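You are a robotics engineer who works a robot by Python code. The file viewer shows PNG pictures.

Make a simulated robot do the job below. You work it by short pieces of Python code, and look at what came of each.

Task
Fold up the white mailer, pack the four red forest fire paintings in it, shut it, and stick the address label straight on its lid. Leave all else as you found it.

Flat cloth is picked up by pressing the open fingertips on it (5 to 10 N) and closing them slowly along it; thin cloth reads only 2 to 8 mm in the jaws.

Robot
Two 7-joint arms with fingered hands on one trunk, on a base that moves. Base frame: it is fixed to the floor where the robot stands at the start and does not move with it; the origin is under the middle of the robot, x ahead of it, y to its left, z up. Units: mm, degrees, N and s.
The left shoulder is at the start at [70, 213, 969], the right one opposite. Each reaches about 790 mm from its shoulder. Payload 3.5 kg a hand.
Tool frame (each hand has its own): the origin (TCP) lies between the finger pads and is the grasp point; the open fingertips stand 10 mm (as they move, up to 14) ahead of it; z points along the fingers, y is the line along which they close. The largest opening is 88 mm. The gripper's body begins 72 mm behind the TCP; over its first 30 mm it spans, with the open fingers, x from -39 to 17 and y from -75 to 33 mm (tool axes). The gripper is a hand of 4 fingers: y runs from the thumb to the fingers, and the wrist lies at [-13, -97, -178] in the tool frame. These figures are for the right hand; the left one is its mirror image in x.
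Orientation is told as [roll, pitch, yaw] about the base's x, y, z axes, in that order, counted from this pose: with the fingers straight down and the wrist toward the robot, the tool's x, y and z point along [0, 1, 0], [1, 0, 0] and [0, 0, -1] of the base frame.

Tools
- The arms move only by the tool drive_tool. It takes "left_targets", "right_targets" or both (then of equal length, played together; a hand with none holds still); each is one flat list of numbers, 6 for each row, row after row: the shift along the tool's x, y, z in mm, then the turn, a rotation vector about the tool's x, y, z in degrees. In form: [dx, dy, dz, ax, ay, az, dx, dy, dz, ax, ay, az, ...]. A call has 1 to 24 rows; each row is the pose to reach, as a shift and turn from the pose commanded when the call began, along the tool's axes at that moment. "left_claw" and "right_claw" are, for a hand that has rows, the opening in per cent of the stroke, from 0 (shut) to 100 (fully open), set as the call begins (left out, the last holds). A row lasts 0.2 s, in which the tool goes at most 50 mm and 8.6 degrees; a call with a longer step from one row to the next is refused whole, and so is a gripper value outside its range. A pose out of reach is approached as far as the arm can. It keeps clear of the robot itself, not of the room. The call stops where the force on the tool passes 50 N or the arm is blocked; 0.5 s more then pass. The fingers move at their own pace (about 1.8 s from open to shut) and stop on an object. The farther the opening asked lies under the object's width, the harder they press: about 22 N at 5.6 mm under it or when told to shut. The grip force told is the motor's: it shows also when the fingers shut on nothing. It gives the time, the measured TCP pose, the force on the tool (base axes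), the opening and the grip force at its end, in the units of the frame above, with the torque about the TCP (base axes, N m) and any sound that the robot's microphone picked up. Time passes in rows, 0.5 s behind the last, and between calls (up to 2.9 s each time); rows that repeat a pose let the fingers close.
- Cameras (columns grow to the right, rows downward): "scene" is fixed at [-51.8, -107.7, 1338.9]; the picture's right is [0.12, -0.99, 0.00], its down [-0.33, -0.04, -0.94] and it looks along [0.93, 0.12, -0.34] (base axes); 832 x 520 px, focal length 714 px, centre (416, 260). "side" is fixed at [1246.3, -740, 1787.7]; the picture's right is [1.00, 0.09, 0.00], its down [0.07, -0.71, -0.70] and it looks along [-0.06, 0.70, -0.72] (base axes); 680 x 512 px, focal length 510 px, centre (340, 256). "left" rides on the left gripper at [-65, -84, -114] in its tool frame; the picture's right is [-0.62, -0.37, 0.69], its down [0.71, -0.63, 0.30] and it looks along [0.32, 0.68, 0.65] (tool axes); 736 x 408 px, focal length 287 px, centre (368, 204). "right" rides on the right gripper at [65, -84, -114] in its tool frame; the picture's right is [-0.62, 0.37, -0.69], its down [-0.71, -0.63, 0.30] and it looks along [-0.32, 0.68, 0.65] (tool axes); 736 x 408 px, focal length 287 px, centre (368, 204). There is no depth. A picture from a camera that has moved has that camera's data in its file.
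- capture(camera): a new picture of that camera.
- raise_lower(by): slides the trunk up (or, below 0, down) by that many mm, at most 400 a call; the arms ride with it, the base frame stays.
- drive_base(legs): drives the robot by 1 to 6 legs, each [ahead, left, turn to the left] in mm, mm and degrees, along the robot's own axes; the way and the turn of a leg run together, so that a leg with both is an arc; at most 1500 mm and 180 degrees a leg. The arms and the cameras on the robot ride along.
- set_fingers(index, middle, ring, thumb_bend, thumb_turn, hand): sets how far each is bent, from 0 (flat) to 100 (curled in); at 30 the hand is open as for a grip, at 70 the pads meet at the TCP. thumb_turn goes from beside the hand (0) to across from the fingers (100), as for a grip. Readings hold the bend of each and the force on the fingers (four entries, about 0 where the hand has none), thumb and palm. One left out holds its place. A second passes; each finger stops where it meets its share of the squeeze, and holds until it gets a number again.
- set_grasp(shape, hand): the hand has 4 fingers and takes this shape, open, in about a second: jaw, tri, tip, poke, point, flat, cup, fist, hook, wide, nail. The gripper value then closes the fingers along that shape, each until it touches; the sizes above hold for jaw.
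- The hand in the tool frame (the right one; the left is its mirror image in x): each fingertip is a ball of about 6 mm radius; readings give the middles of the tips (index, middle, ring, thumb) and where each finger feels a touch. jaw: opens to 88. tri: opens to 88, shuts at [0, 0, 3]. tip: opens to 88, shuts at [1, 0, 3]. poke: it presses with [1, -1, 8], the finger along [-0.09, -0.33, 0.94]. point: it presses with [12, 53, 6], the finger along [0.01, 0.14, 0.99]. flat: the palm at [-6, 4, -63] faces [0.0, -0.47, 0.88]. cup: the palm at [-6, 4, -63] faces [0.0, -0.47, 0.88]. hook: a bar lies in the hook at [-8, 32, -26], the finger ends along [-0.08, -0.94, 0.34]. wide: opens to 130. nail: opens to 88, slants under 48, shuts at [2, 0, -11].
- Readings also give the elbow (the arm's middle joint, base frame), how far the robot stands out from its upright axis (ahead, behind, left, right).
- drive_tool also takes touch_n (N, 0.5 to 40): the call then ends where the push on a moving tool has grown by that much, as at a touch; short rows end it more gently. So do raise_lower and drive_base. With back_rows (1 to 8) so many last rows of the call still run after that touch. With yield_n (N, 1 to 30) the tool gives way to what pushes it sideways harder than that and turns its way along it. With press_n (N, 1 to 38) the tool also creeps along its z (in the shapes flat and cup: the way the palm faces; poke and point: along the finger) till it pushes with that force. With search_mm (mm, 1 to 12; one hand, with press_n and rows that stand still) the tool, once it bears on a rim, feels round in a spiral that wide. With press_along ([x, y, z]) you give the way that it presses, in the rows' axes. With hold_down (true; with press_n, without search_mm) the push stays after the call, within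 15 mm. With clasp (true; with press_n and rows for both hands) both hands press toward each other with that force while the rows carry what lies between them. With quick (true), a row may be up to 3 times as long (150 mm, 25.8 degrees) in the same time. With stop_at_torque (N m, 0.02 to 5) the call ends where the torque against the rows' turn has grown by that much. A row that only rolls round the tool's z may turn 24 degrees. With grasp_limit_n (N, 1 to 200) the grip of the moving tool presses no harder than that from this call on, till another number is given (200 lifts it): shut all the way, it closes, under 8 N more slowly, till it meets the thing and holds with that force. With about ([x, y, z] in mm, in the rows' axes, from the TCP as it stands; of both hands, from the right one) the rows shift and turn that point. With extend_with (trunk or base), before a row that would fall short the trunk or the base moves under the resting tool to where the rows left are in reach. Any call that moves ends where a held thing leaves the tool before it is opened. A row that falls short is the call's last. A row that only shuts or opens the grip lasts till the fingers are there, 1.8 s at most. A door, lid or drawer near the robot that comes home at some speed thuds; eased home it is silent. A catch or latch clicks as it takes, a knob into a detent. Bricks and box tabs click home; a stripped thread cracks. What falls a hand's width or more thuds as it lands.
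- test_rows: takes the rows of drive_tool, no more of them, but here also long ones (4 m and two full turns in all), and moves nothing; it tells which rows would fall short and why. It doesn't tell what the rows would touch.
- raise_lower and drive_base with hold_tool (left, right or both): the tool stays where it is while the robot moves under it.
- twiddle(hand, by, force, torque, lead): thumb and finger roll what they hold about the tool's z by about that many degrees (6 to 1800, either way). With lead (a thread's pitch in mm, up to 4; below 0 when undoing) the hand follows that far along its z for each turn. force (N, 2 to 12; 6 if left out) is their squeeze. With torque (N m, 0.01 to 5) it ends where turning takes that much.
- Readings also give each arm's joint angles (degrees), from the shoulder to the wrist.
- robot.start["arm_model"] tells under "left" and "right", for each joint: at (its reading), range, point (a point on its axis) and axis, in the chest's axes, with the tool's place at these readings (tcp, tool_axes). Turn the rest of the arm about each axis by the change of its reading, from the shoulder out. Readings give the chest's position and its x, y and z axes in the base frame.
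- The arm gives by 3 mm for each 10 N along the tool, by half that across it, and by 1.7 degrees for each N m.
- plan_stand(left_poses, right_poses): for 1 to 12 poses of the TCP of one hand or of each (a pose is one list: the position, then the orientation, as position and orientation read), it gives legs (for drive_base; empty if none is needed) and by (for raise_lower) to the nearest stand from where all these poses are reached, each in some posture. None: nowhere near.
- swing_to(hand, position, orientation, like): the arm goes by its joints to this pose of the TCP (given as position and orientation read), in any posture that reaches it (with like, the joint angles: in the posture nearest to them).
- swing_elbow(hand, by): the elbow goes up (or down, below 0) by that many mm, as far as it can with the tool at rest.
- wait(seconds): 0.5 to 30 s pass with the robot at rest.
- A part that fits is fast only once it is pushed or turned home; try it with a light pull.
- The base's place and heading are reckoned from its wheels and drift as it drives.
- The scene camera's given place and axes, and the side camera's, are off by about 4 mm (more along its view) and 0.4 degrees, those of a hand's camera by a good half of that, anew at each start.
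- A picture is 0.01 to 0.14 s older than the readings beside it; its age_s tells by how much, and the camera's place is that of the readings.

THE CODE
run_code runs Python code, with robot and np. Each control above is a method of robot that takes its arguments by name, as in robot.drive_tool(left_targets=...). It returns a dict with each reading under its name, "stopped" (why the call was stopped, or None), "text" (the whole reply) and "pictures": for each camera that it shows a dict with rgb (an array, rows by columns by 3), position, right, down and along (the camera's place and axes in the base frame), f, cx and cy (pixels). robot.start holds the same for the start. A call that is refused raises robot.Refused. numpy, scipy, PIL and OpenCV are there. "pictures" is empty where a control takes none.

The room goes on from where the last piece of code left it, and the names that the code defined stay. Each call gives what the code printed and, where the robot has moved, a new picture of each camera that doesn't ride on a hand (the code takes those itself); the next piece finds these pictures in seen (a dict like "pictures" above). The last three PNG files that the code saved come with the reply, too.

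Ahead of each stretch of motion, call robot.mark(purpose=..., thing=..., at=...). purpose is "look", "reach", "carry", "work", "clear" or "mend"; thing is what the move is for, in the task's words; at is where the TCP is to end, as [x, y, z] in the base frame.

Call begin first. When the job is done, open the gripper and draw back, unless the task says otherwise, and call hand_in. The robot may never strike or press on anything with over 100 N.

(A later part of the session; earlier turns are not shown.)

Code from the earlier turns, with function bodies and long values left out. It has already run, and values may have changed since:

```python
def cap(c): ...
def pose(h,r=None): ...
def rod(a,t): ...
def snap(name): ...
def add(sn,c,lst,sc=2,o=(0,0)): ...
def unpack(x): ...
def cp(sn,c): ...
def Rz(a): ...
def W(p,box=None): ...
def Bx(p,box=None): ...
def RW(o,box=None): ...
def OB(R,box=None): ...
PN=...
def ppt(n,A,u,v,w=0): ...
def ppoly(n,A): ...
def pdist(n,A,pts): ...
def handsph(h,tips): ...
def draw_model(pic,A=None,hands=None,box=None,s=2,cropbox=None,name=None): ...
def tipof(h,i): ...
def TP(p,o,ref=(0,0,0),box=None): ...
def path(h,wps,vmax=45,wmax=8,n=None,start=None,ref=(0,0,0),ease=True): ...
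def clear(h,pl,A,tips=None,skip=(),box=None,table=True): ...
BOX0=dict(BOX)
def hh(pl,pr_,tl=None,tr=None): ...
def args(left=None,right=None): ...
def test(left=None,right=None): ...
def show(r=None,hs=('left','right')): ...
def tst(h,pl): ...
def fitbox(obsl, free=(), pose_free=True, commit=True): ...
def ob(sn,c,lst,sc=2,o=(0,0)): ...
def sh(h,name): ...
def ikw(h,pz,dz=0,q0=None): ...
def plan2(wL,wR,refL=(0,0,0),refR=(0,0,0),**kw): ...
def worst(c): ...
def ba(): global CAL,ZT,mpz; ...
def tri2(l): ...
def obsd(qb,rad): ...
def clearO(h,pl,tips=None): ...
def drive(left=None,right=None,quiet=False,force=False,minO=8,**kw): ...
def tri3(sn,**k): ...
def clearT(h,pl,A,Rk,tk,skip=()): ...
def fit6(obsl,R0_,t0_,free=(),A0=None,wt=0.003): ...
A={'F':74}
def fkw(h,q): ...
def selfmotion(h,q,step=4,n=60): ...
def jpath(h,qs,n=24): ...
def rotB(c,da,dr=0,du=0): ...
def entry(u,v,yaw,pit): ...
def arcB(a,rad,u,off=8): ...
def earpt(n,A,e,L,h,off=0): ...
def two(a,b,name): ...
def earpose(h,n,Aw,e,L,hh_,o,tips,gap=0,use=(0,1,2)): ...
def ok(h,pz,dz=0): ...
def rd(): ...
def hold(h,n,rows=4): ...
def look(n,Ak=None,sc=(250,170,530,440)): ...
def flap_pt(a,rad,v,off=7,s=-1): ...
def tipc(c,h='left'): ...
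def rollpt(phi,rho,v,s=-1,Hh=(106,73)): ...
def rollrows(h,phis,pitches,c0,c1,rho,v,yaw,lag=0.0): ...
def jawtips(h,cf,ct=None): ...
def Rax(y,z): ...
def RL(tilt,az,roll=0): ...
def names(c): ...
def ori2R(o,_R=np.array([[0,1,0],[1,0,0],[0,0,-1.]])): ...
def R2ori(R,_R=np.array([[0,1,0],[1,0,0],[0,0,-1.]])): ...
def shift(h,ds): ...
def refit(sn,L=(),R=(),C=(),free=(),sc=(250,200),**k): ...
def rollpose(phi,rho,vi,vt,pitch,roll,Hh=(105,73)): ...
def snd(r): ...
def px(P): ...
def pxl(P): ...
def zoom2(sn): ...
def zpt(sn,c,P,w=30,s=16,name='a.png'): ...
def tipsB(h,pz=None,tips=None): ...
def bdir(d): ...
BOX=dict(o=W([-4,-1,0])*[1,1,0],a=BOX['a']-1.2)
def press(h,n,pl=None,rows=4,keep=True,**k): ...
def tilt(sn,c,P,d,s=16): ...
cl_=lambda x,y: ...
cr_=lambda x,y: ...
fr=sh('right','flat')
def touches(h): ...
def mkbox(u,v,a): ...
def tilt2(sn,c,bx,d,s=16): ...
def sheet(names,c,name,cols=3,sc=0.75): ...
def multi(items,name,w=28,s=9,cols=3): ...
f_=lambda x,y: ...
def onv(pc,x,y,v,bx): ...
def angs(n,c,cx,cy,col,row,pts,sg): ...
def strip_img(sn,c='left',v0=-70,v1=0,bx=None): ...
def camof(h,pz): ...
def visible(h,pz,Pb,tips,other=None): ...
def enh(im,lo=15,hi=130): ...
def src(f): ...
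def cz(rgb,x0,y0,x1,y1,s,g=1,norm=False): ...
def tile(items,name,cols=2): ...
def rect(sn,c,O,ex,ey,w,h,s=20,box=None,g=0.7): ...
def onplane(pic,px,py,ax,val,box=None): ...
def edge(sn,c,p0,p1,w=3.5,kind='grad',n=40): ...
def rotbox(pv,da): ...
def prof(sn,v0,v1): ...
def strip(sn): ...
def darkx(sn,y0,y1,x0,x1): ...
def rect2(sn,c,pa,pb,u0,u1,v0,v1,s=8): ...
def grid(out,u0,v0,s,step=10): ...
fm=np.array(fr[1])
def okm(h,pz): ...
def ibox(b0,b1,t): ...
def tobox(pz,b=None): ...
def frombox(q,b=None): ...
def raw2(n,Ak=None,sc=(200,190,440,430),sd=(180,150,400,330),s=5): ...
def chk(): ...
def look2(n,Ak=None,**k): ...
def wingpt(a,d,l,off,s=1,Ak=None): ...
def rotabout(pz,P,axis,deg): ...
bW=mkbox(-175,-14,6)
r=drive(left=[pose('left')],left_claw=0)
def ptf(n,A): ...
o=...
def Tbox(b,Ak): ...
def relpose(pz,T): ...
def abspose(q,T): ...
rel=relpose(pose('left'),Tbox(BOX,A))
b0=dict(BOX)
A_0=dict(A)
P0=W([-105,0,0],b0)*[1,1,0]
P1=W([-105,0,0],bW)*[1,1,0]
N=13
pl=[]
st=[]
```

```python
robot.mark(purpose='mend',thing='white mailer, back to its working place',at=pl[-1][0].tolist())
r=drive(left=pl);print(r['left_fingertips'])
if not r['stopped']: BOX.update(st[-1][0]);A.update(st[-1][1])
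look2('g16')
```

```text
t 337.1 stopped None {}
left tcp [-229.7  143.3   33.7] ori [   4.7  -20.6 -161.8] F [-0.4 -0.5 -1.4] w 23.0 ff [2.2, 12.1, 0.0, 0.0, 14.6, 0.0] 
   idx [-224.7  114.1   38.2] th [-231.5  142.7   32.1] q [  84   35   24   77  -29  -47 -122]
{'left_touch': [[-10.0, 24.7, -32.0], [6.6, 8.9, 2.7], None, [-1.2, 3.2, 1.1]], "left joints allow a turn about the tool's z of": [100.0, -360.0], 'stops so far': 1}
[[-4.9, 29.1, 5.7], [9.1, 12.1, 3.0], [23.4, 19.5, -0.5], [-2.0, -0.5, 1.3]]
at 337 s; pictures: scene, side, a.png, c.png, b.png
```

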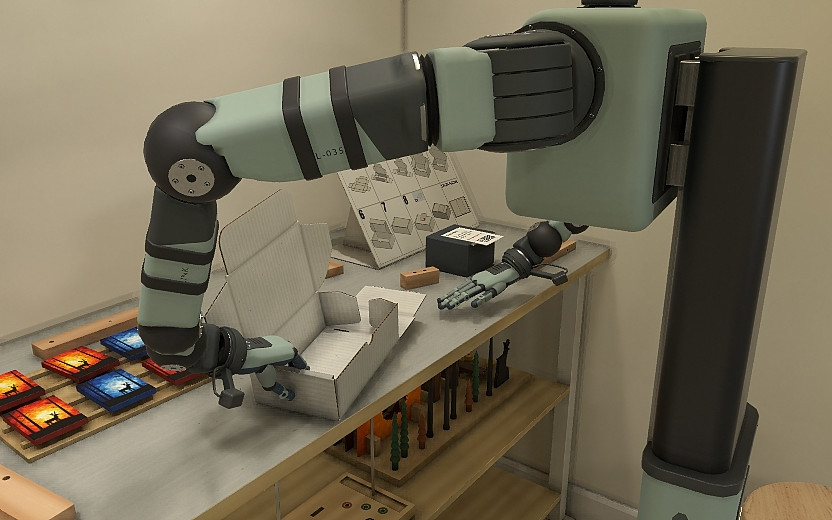

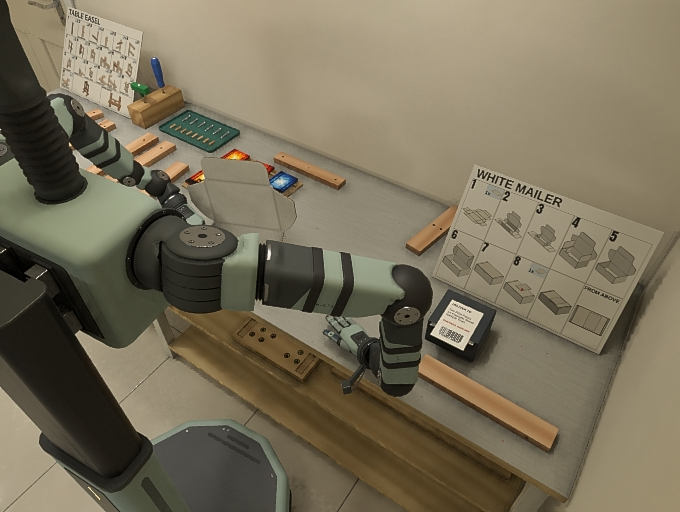

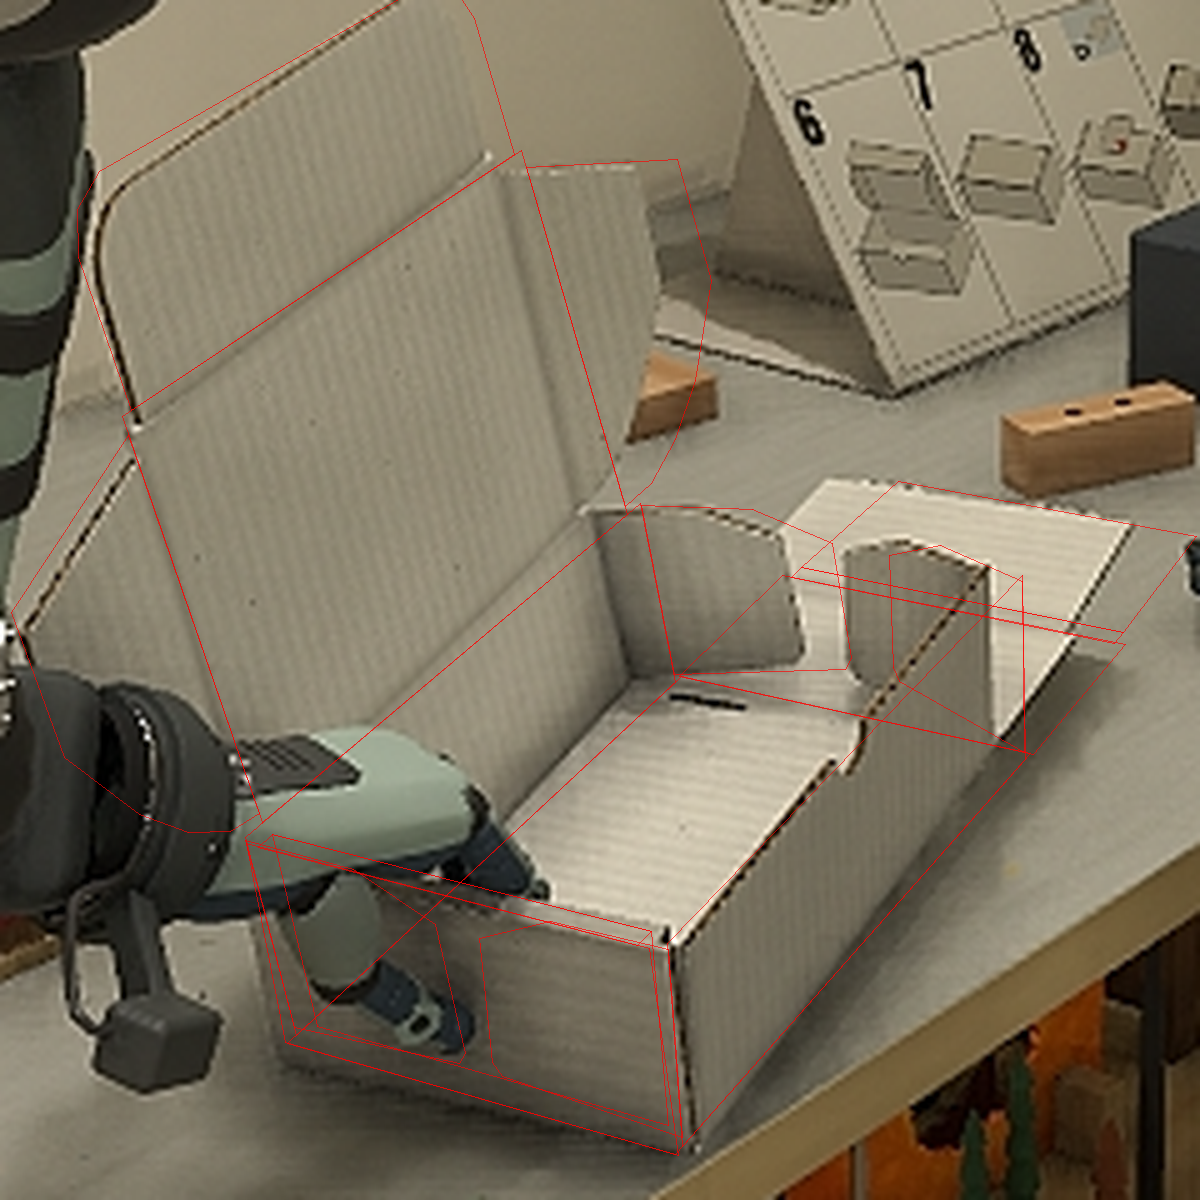

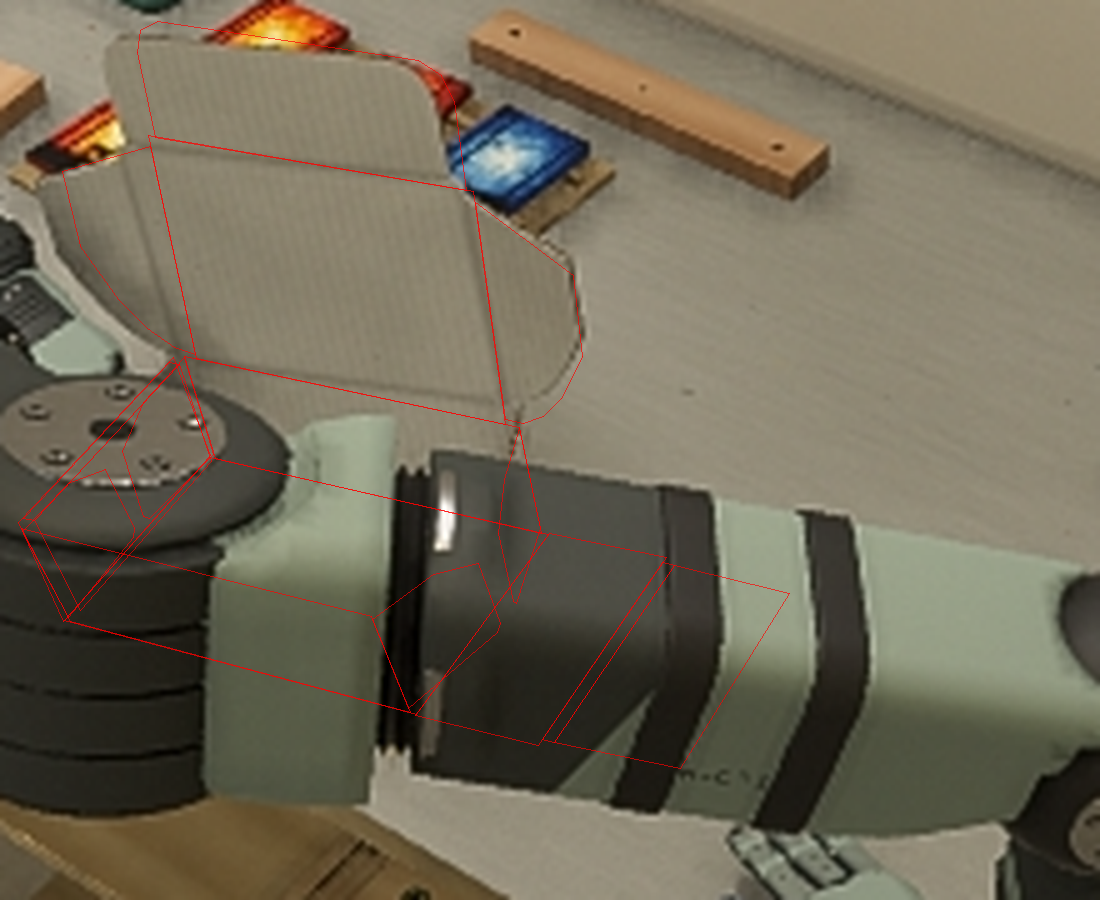

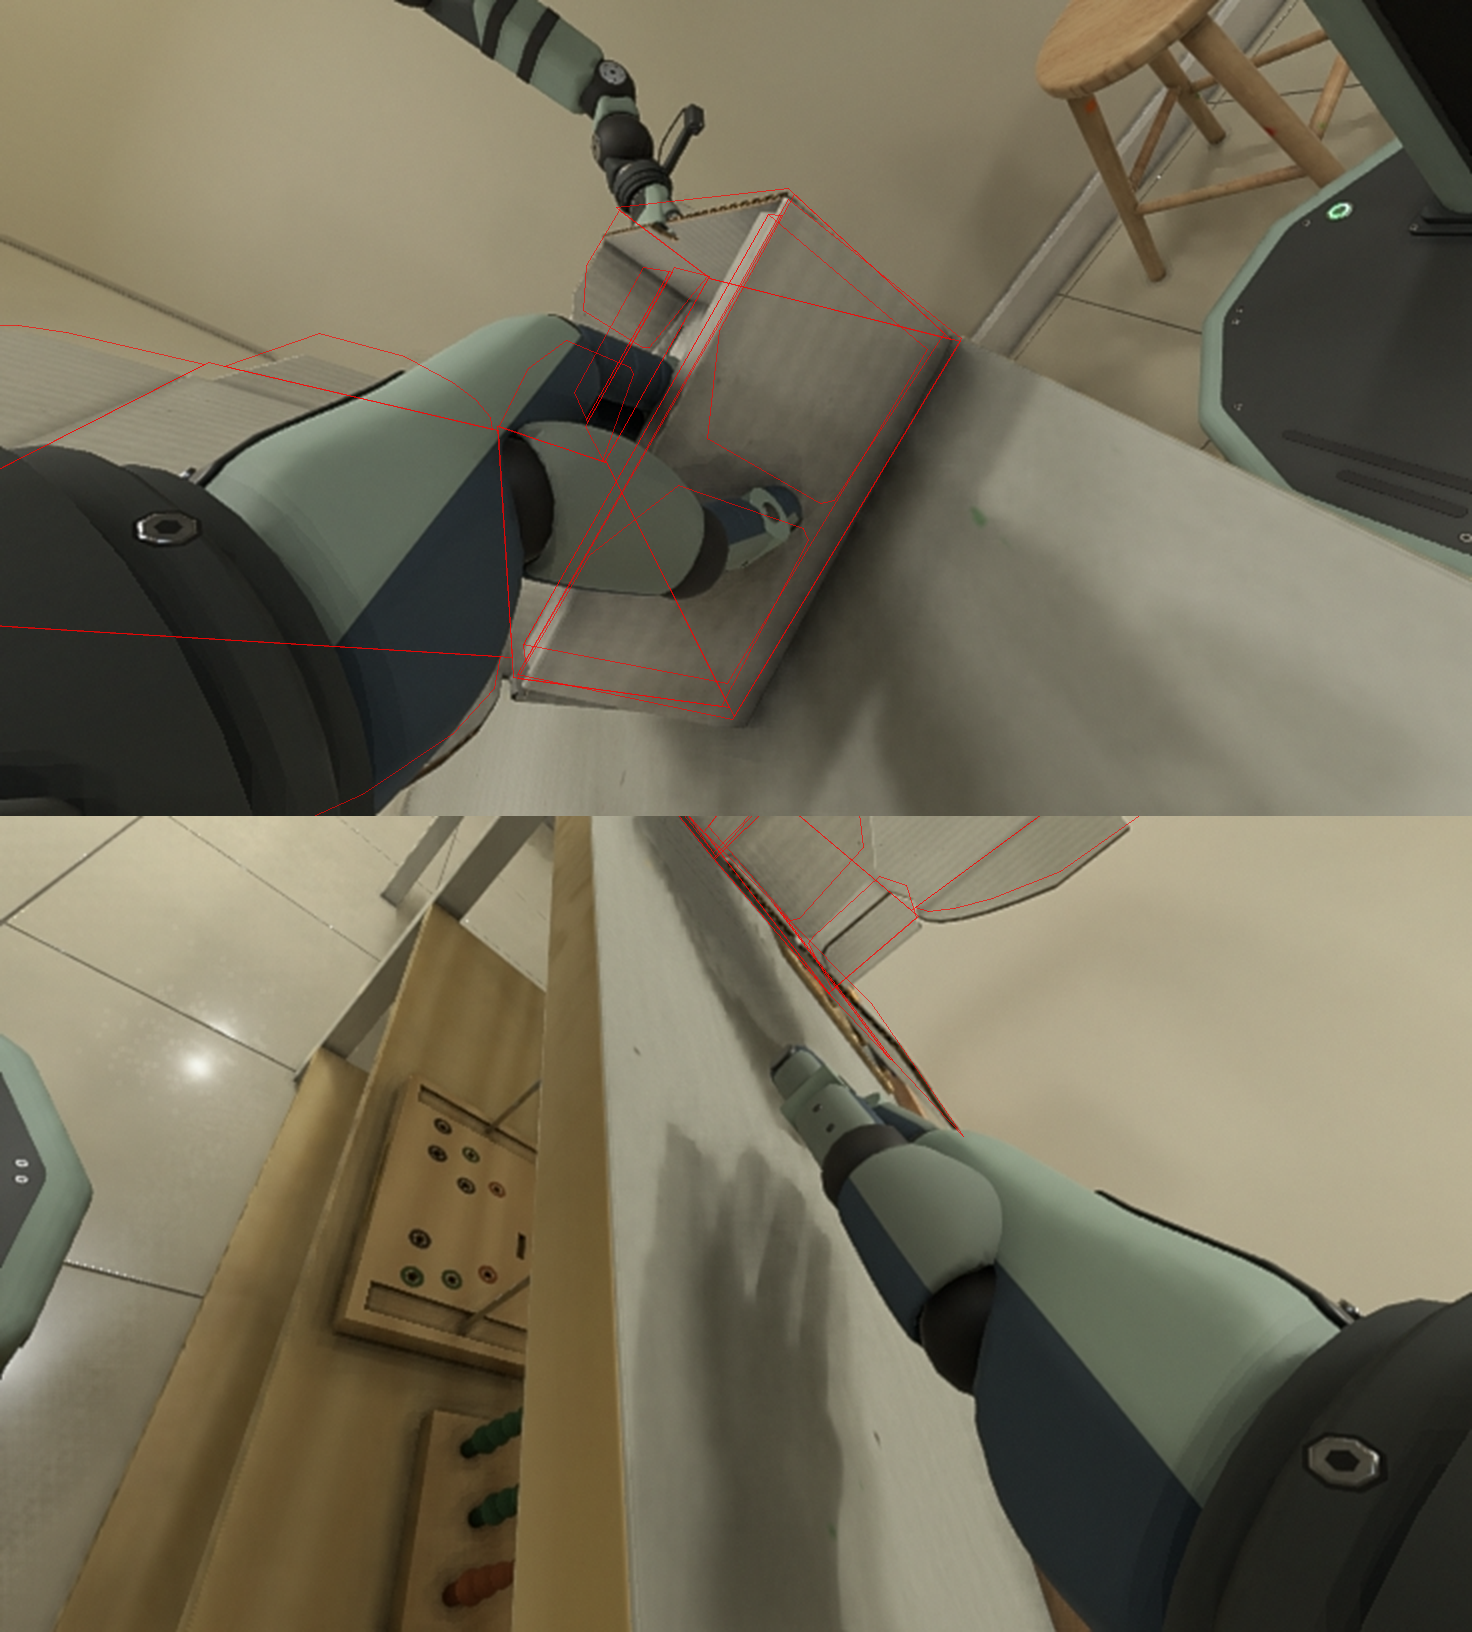

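```python
o=ob('g16','scene',[('ol',-109,68,279,1058),('ol',-109,-68,692,1150),('ir',252.3,-61,1135,524),('ir',252.3,61,826,479),('lid',-97,266,133,431),('lid',97,266,490,158),('wr',158,238,636,170),('F',-105,-137,672,950),('F',105,-137,990,565),('B',105,136,590,511),('eBr',168,74,803,655),('eBr',168,118,785,534),('eFr',168,-118,845,550)],5,(200,190))
o+=ob('g16','side',[('lid',-97,266,122,142),('lid',97,266,447,177),('wl',-158,238,38,180)],5,(180,150))
fitbox(o,free=('tilt','roll','z','F','B','lid','wr','eFr','eBr'));print(ppoly('base',A).round(1))
p1=path('right',[TP((258,-28,17),(0,-19,56),fm),TP((226,-14,13),(0,-19,62),fm)],ref=fm,vmax=26)
c=clear('right',p1,A,tips=fr);print(len(p1),c,min(clearO('right',p1)),tst('right',p1))
assert min(x[0] for x in c)>4
robot.mark(purpose='reach',thing='right side flap of the white mailer',at=p1[-1][0].tolist())
r=drive(right=p1)
rel=relpose(pose('left'),Tbox(BOX,A))
pl=[abspose(rel,Tbox(BOX,dict(A,tilt=A['tilt']*(1-s)+2.5*s,roll=A['roll']*(1-s),z=A['z']*(1-s)-1.0*s))) for s in(.2,.55,.85,1)]
robot.mark(purpose='carry',thing='white mailer, set down with its flap on the right fingers',at=pl[-1][0].tolist())
r=drive(left=pl)
A.update(tilt=2.5,roll=0,z=0);A['or']=10
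look2('g17')
```

```text
box in BOX0 [-179.1   -8.5    0. ] 10.38 {'tilt': np.float64(7.9), 'roll': np.float64(-0.4), 'z': np.float64(1.3), 'F': np.float64(85.9), 'B': np.float64(84.6), 'lid': np.float64(-0.7), 'wr': np.float64(13.0), 'eFr': np.float64(70.8), 'eBr': np.float64(70.1)} res [-0.5  0.2 -0.3  0.4 -0.3 -0.1  0.6 -0.  -0.9  0.4  0.4 -0.2  0.1 -0.8  1.3 -1.7 -0.9  0.4  0.  -0.4  0.6 -0.6 -0.5  0.7  0.1  0.3 -0.2  0.1  2.5
  0.8 -1.   0.4]
[[-109.2  -67.     2.9]
 [ 106.7  -67.    33. ]
 [ 106.8   67.    32. ]
 [-109.1   67.     1.9]]
5 [(17, 'midT', 'table'), (14, 'midT', 'table'), (11, 'midT', 'table'), (8, 'midT', 'table'), (7, 'midT', 'table')] (35, 'ring0', 'disp') every row is in reach
t 338.8 stopped None {}
right tcp [290.  -57.7 -30.6] ori [  0.2 -19.1  61.8] F [-0.1 -0.3  0.1] w 0.0 ff [0.0, 0.1, 0.0, 0.0, 0.0, 0.1] 
   idx [223.5 -33.1  15.4] th [246.1 -72.3  23.2] q [  70   43   19   69  -50  -25 -100]
{'left_touch': [[-9.5, 24.8, -31.6], [8.5, 9.5, 2.7], None, [0.0, 2.7, 1.0]], "right joints allow a turn about the tool's z of": [320.0, -140.0], 'stops so far': 1}
t 340.0 stopped None {}
left tcp [-109.8    6.    34.2] ori [   3.1  -15.3 -113.8] F [0.1 0.9 3.6] w 8.5 ff [0.8, 17.2, 0.0, 0.0, 17.4, 0.0] 
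   idx [-87.6 -10.2  36. ] th [-110.5    4.3   33.1] q [  88   32   21   81  -25  -42 -122]
{'left_touch': [[-11.6, 25.8, -33.8], [8.0, 9.5, 3.3], None, [-0.5, 2.9, 1.9]], "left joints allow a turn about the tool's z of": [100.0, -350.0], 'stops so far': 1}
at 340 s; pictures: scene, side, a.png, c.png, b.png
```

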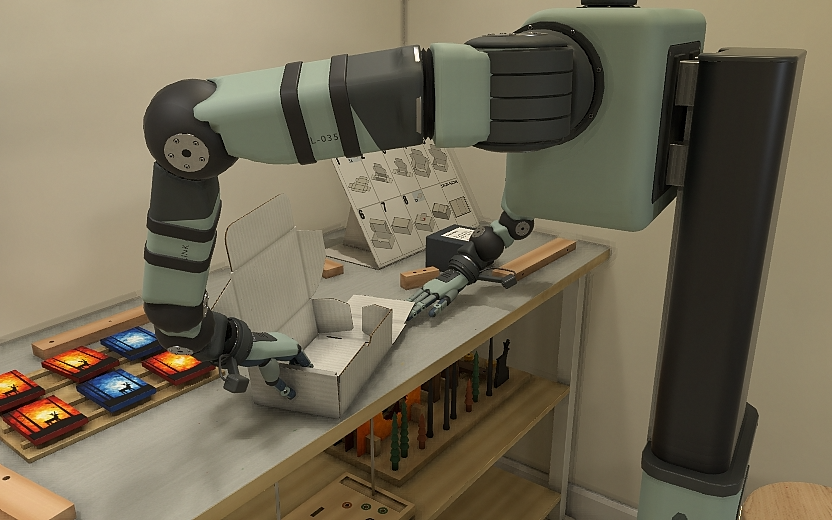

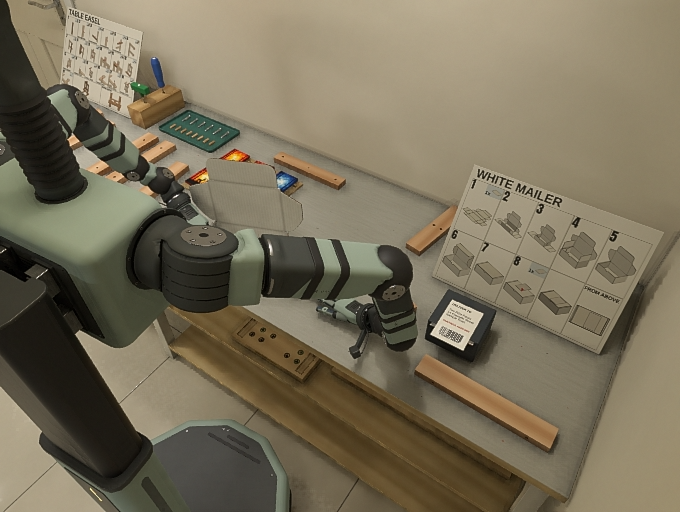

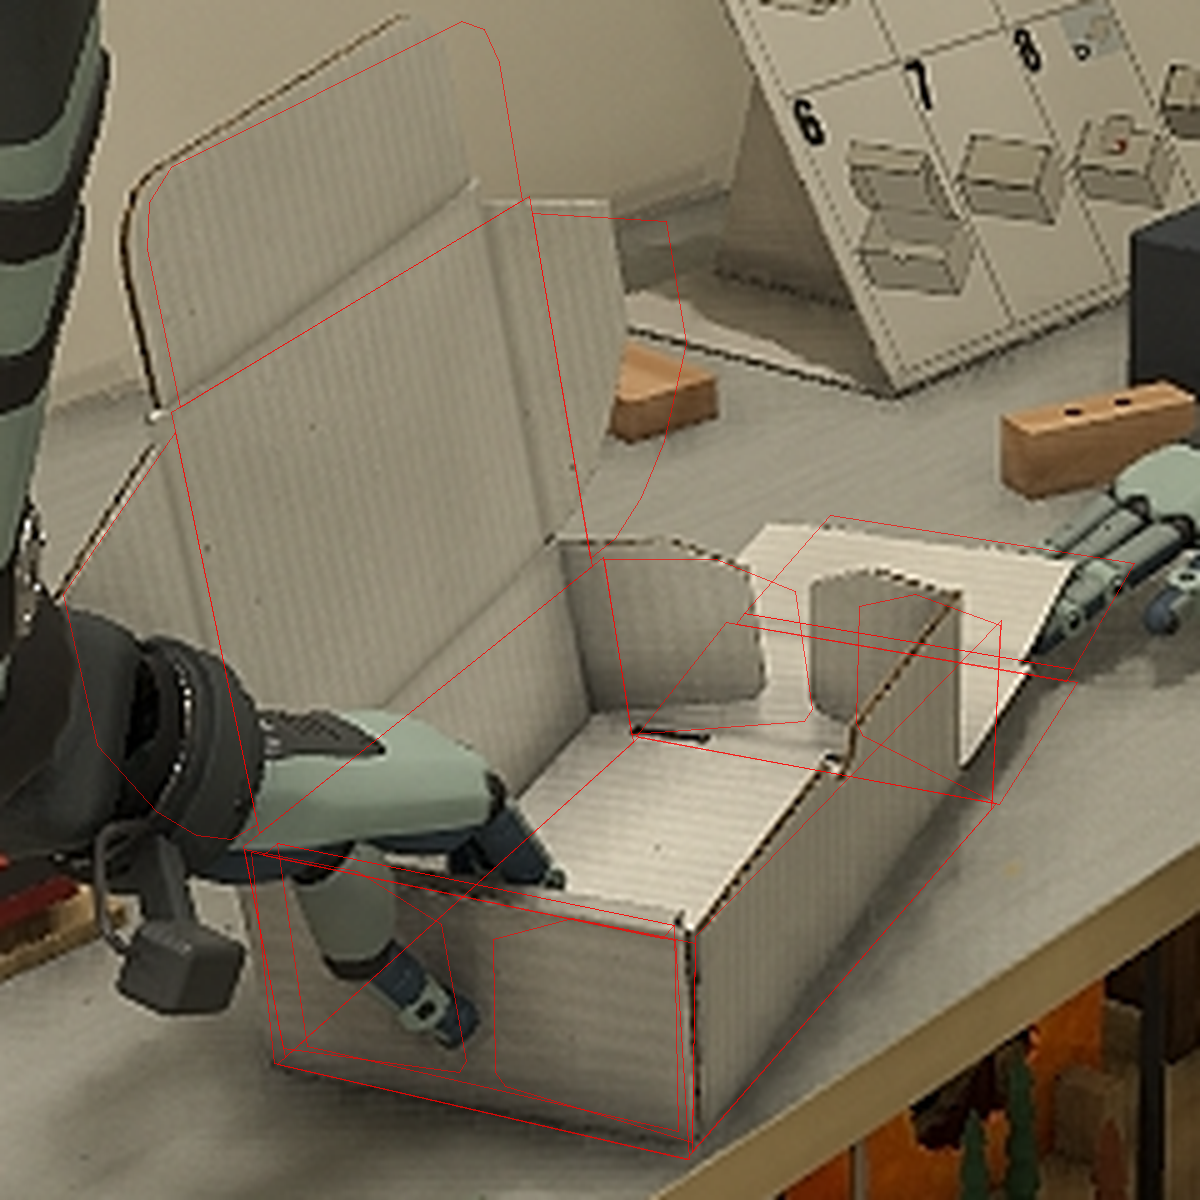

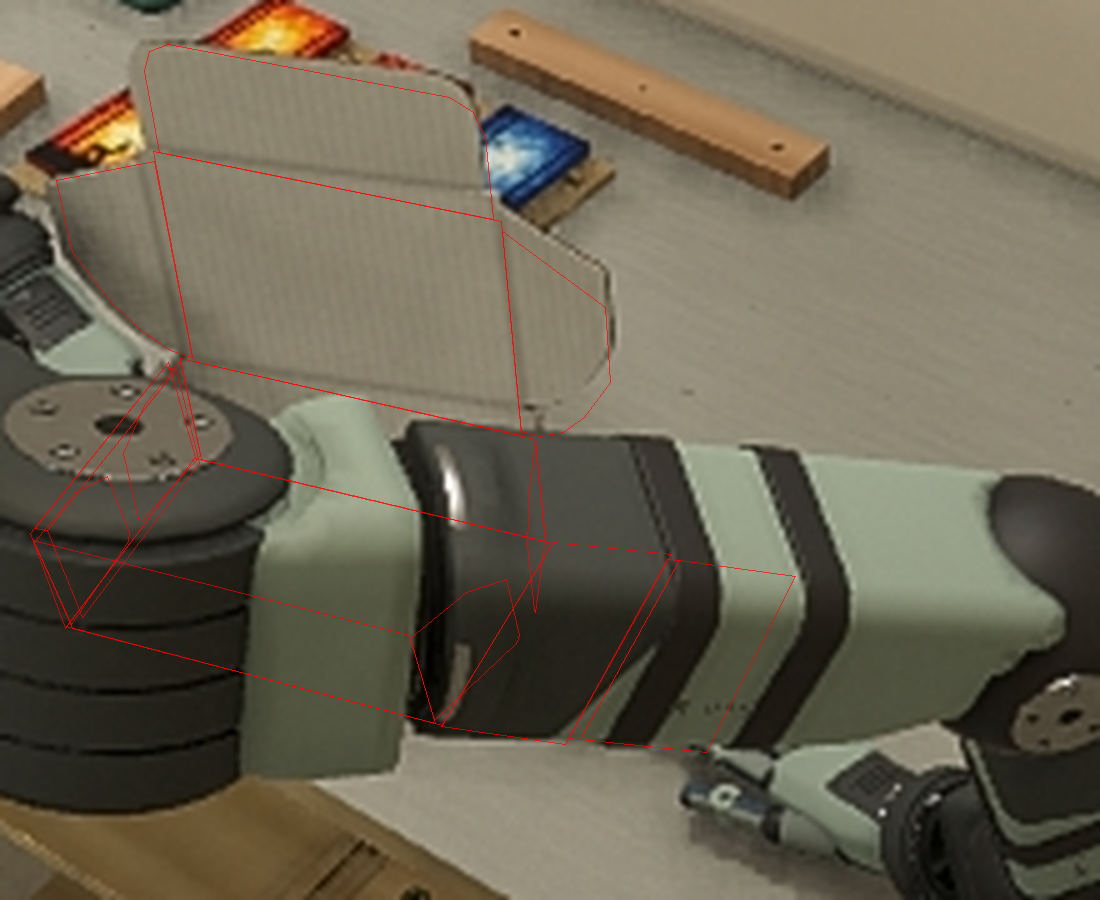

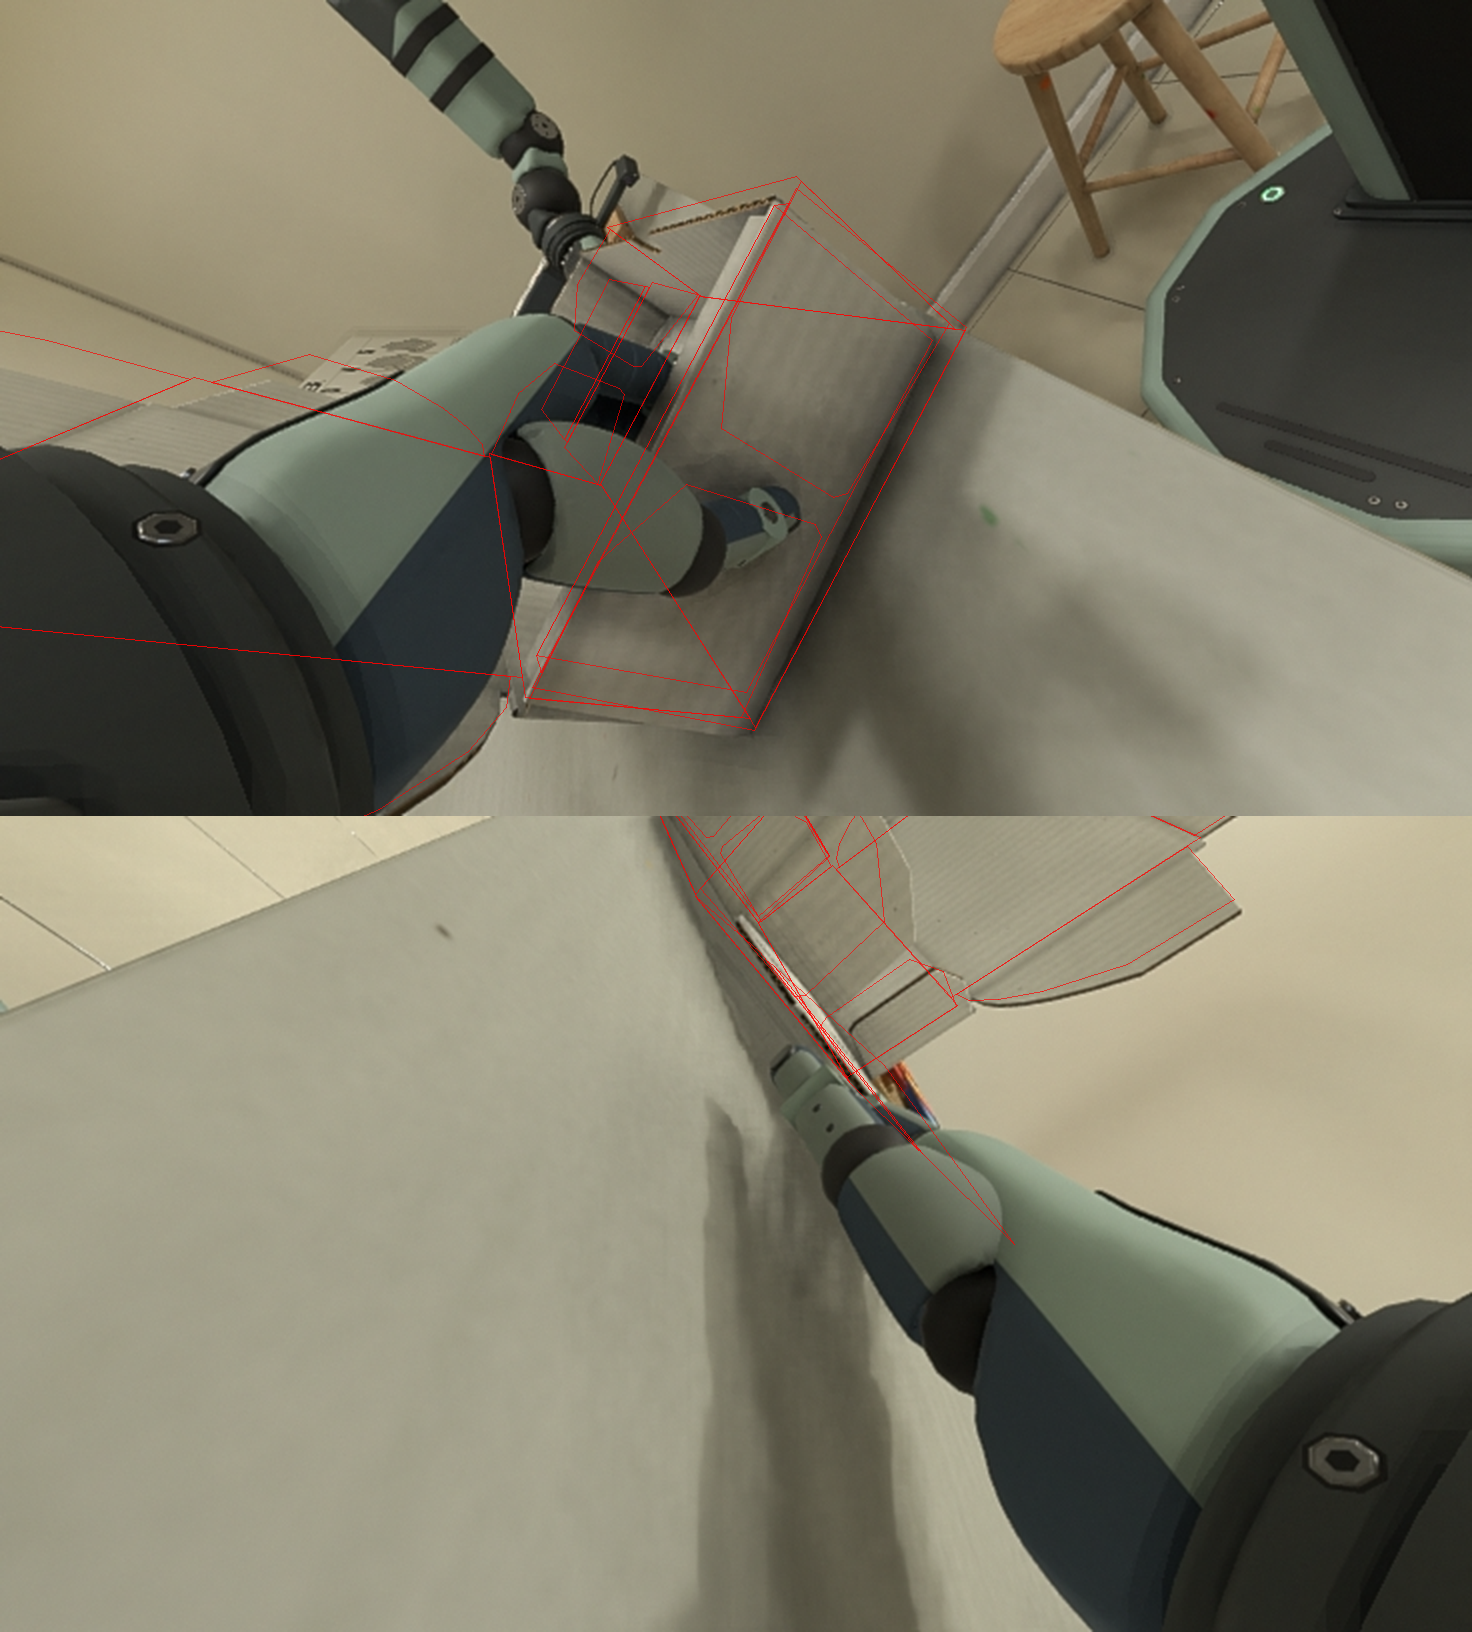

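```python
o=ob('g17','scene',[('ol',-109,68,274,1064),('ol',-109,-68,699,1140),('ir',252.3,-61,1073,562),('ir',252.3,61,765,524),('lid',-97,266,153,416),('lid',97,266,473,183),('wr',158,238,610,203),('F',-105,-137,692,932),('F',105,-137,961,593),('B',105,136,556,541),('eBr',168,74,766,690),('eBr',168,118,750,568),('eFr',168,-118,812,585),('or',109,-68,961,768)],5,(200,190))
o+=ob('g17','side',[('lid',-97,266,143,150),('lid',97,266,492,190),('wl',-158,238,50,182)],5,(180,150))
o+=ob('g17','right',[('ir',252.3,-61,868,280),('or',109,-68,740,102)],2)
fitbox(o,free=('tilt','roll','z','F','B','lid','wr','eFr','eBr','or'));print(ppoly('base',A).round(1),ppoly('ir',A).round(1),tipsB('right'))
show()
```

```text
box in BOX0 [-180.8   -0.8    0. ] 14.01 {'tilt': np.float64(3.7), 'roll': np.float64(-0.1), 'z': np.float64(1.6), 'F': np.float64(85.8), 'B': np.float64(84.2), 'lid': np.float64(-0.3), 'wr': np.float64(13.4), 'eFr': np.float64(71.7), 'eBr': np.float64(70.5), 'or': np.float64(3.3)} res [-1.8 -0.1 -1.   0.8  1.   0.5  1.2  0.2 -1.1  0.4  0.7  0.1 -0.   0.1  0.3 -1.5 -0.1 -0.1  0.2  0.2  0.2 -0.5 -0.4  0.5 -0.  -0.1  0.2  0.9 -1.4
 -1.2  0.   0.3 -2.2 -0.4 19.8 21.7 -3.5 -1.4]
[[-109.1  -67.     2.8]
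 [ 108.5  -67.    16.9]
 [ 108.5   67.    16.7]
 [-109.1   67.     2.6]] [[184.5 -64.   26.2]
 [250.7 -61.   34.4]
 [250.7  61.   34.2]
 [184.5  64.   26.1]] [[221.2 -55.1  15.1]
 [225.2 -35.3   9.2]
 [241.3 -24.1  11.8]
 [241.2 -95.6  22.9]]
t 340.0 stopped None {}
left tcp [-109.4    5.    34.2] ori [   3.1  -15.3 -117.5] F [0.2 0.9 3.6] w 8.5 ff [0.8, 17.2, 0.0, 0.0, 17.4, 0.0] 
   idx [-88.2 -12.5  36. ] th [-110.2    3.4   33.1] q [  88   32   21   81  -25  -42 -122]
right tcp [286.  -83.9 -30.9] ori [  0.2 -19.1  58. ] F [0.4 0.1 0.4] w 0.0 ff [0.1, 0.3, 0.0, 0.1, 0.1, 0.0] 
   idx [221.2 -55.1  15.1] th [241.2 -95.6  22.9] q [  70   43   19   69  -50  -25 -100]
{'left_touch': [[-11.6, 25.8, -33.8], [8.0, 9.5, 3.3], None, [-0.5, 2.9, 1.9]], "left joints allow a turn about the tool's z of": [100.0, -350.0], 'stops so far': 1}
at 340 s; pictures: none, as the robot has not moved
```

```python
print(clear('left',[pose('left')],A,skip=('idx','mid','ring','th','idxT','midT','ringT','thT')))
robot.mark(purpose='clear',thing='left wall of the white mailer',at=pose('left')[0].tolist())
r=drive(left=[pose('left')],left_claw=60);print(r['left_fingertips'],tipsB('left'))
look2('g18')
```

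```text
[(-9, 'ring0', 'wl')]
t 342.8 stopped None {}
left tcp [-110.7    3.5   34.4] ori [   3.1  -15.3 -117.4] F [-0.6  0.3  0. ] w 59.8 ff [0.0, 0.0, 0.0, 0.1, 0.0, 0.0] 
   idx [-70.5 -23.   44.1] th [-138.4   17.6   22.5] q [  89   33   21   81  -25  -41 -122]
{'left_mean force': [0.09, 0.06, 0.09], 'right_mean force': [0.05, -0.22, -0.1], "left joints allow a turn about the tool's z of": [100.0, -350.0], 'stops so far': 1}
[[-5.2, 48.7, 2.9], [8.9, 32.0, 3.1], [22.9, 36.9, 0.0], [-0.4, -33.2, 3.2]] [[ -70.5  -23.    44.1]
 [ -78.5   -3.    40.3]
 [ -68.8    7.6   45.3]
 [-138.4   17.6   22.5]]
at 343 s; pictures: scene, side, a.png, c.png, b.png
```

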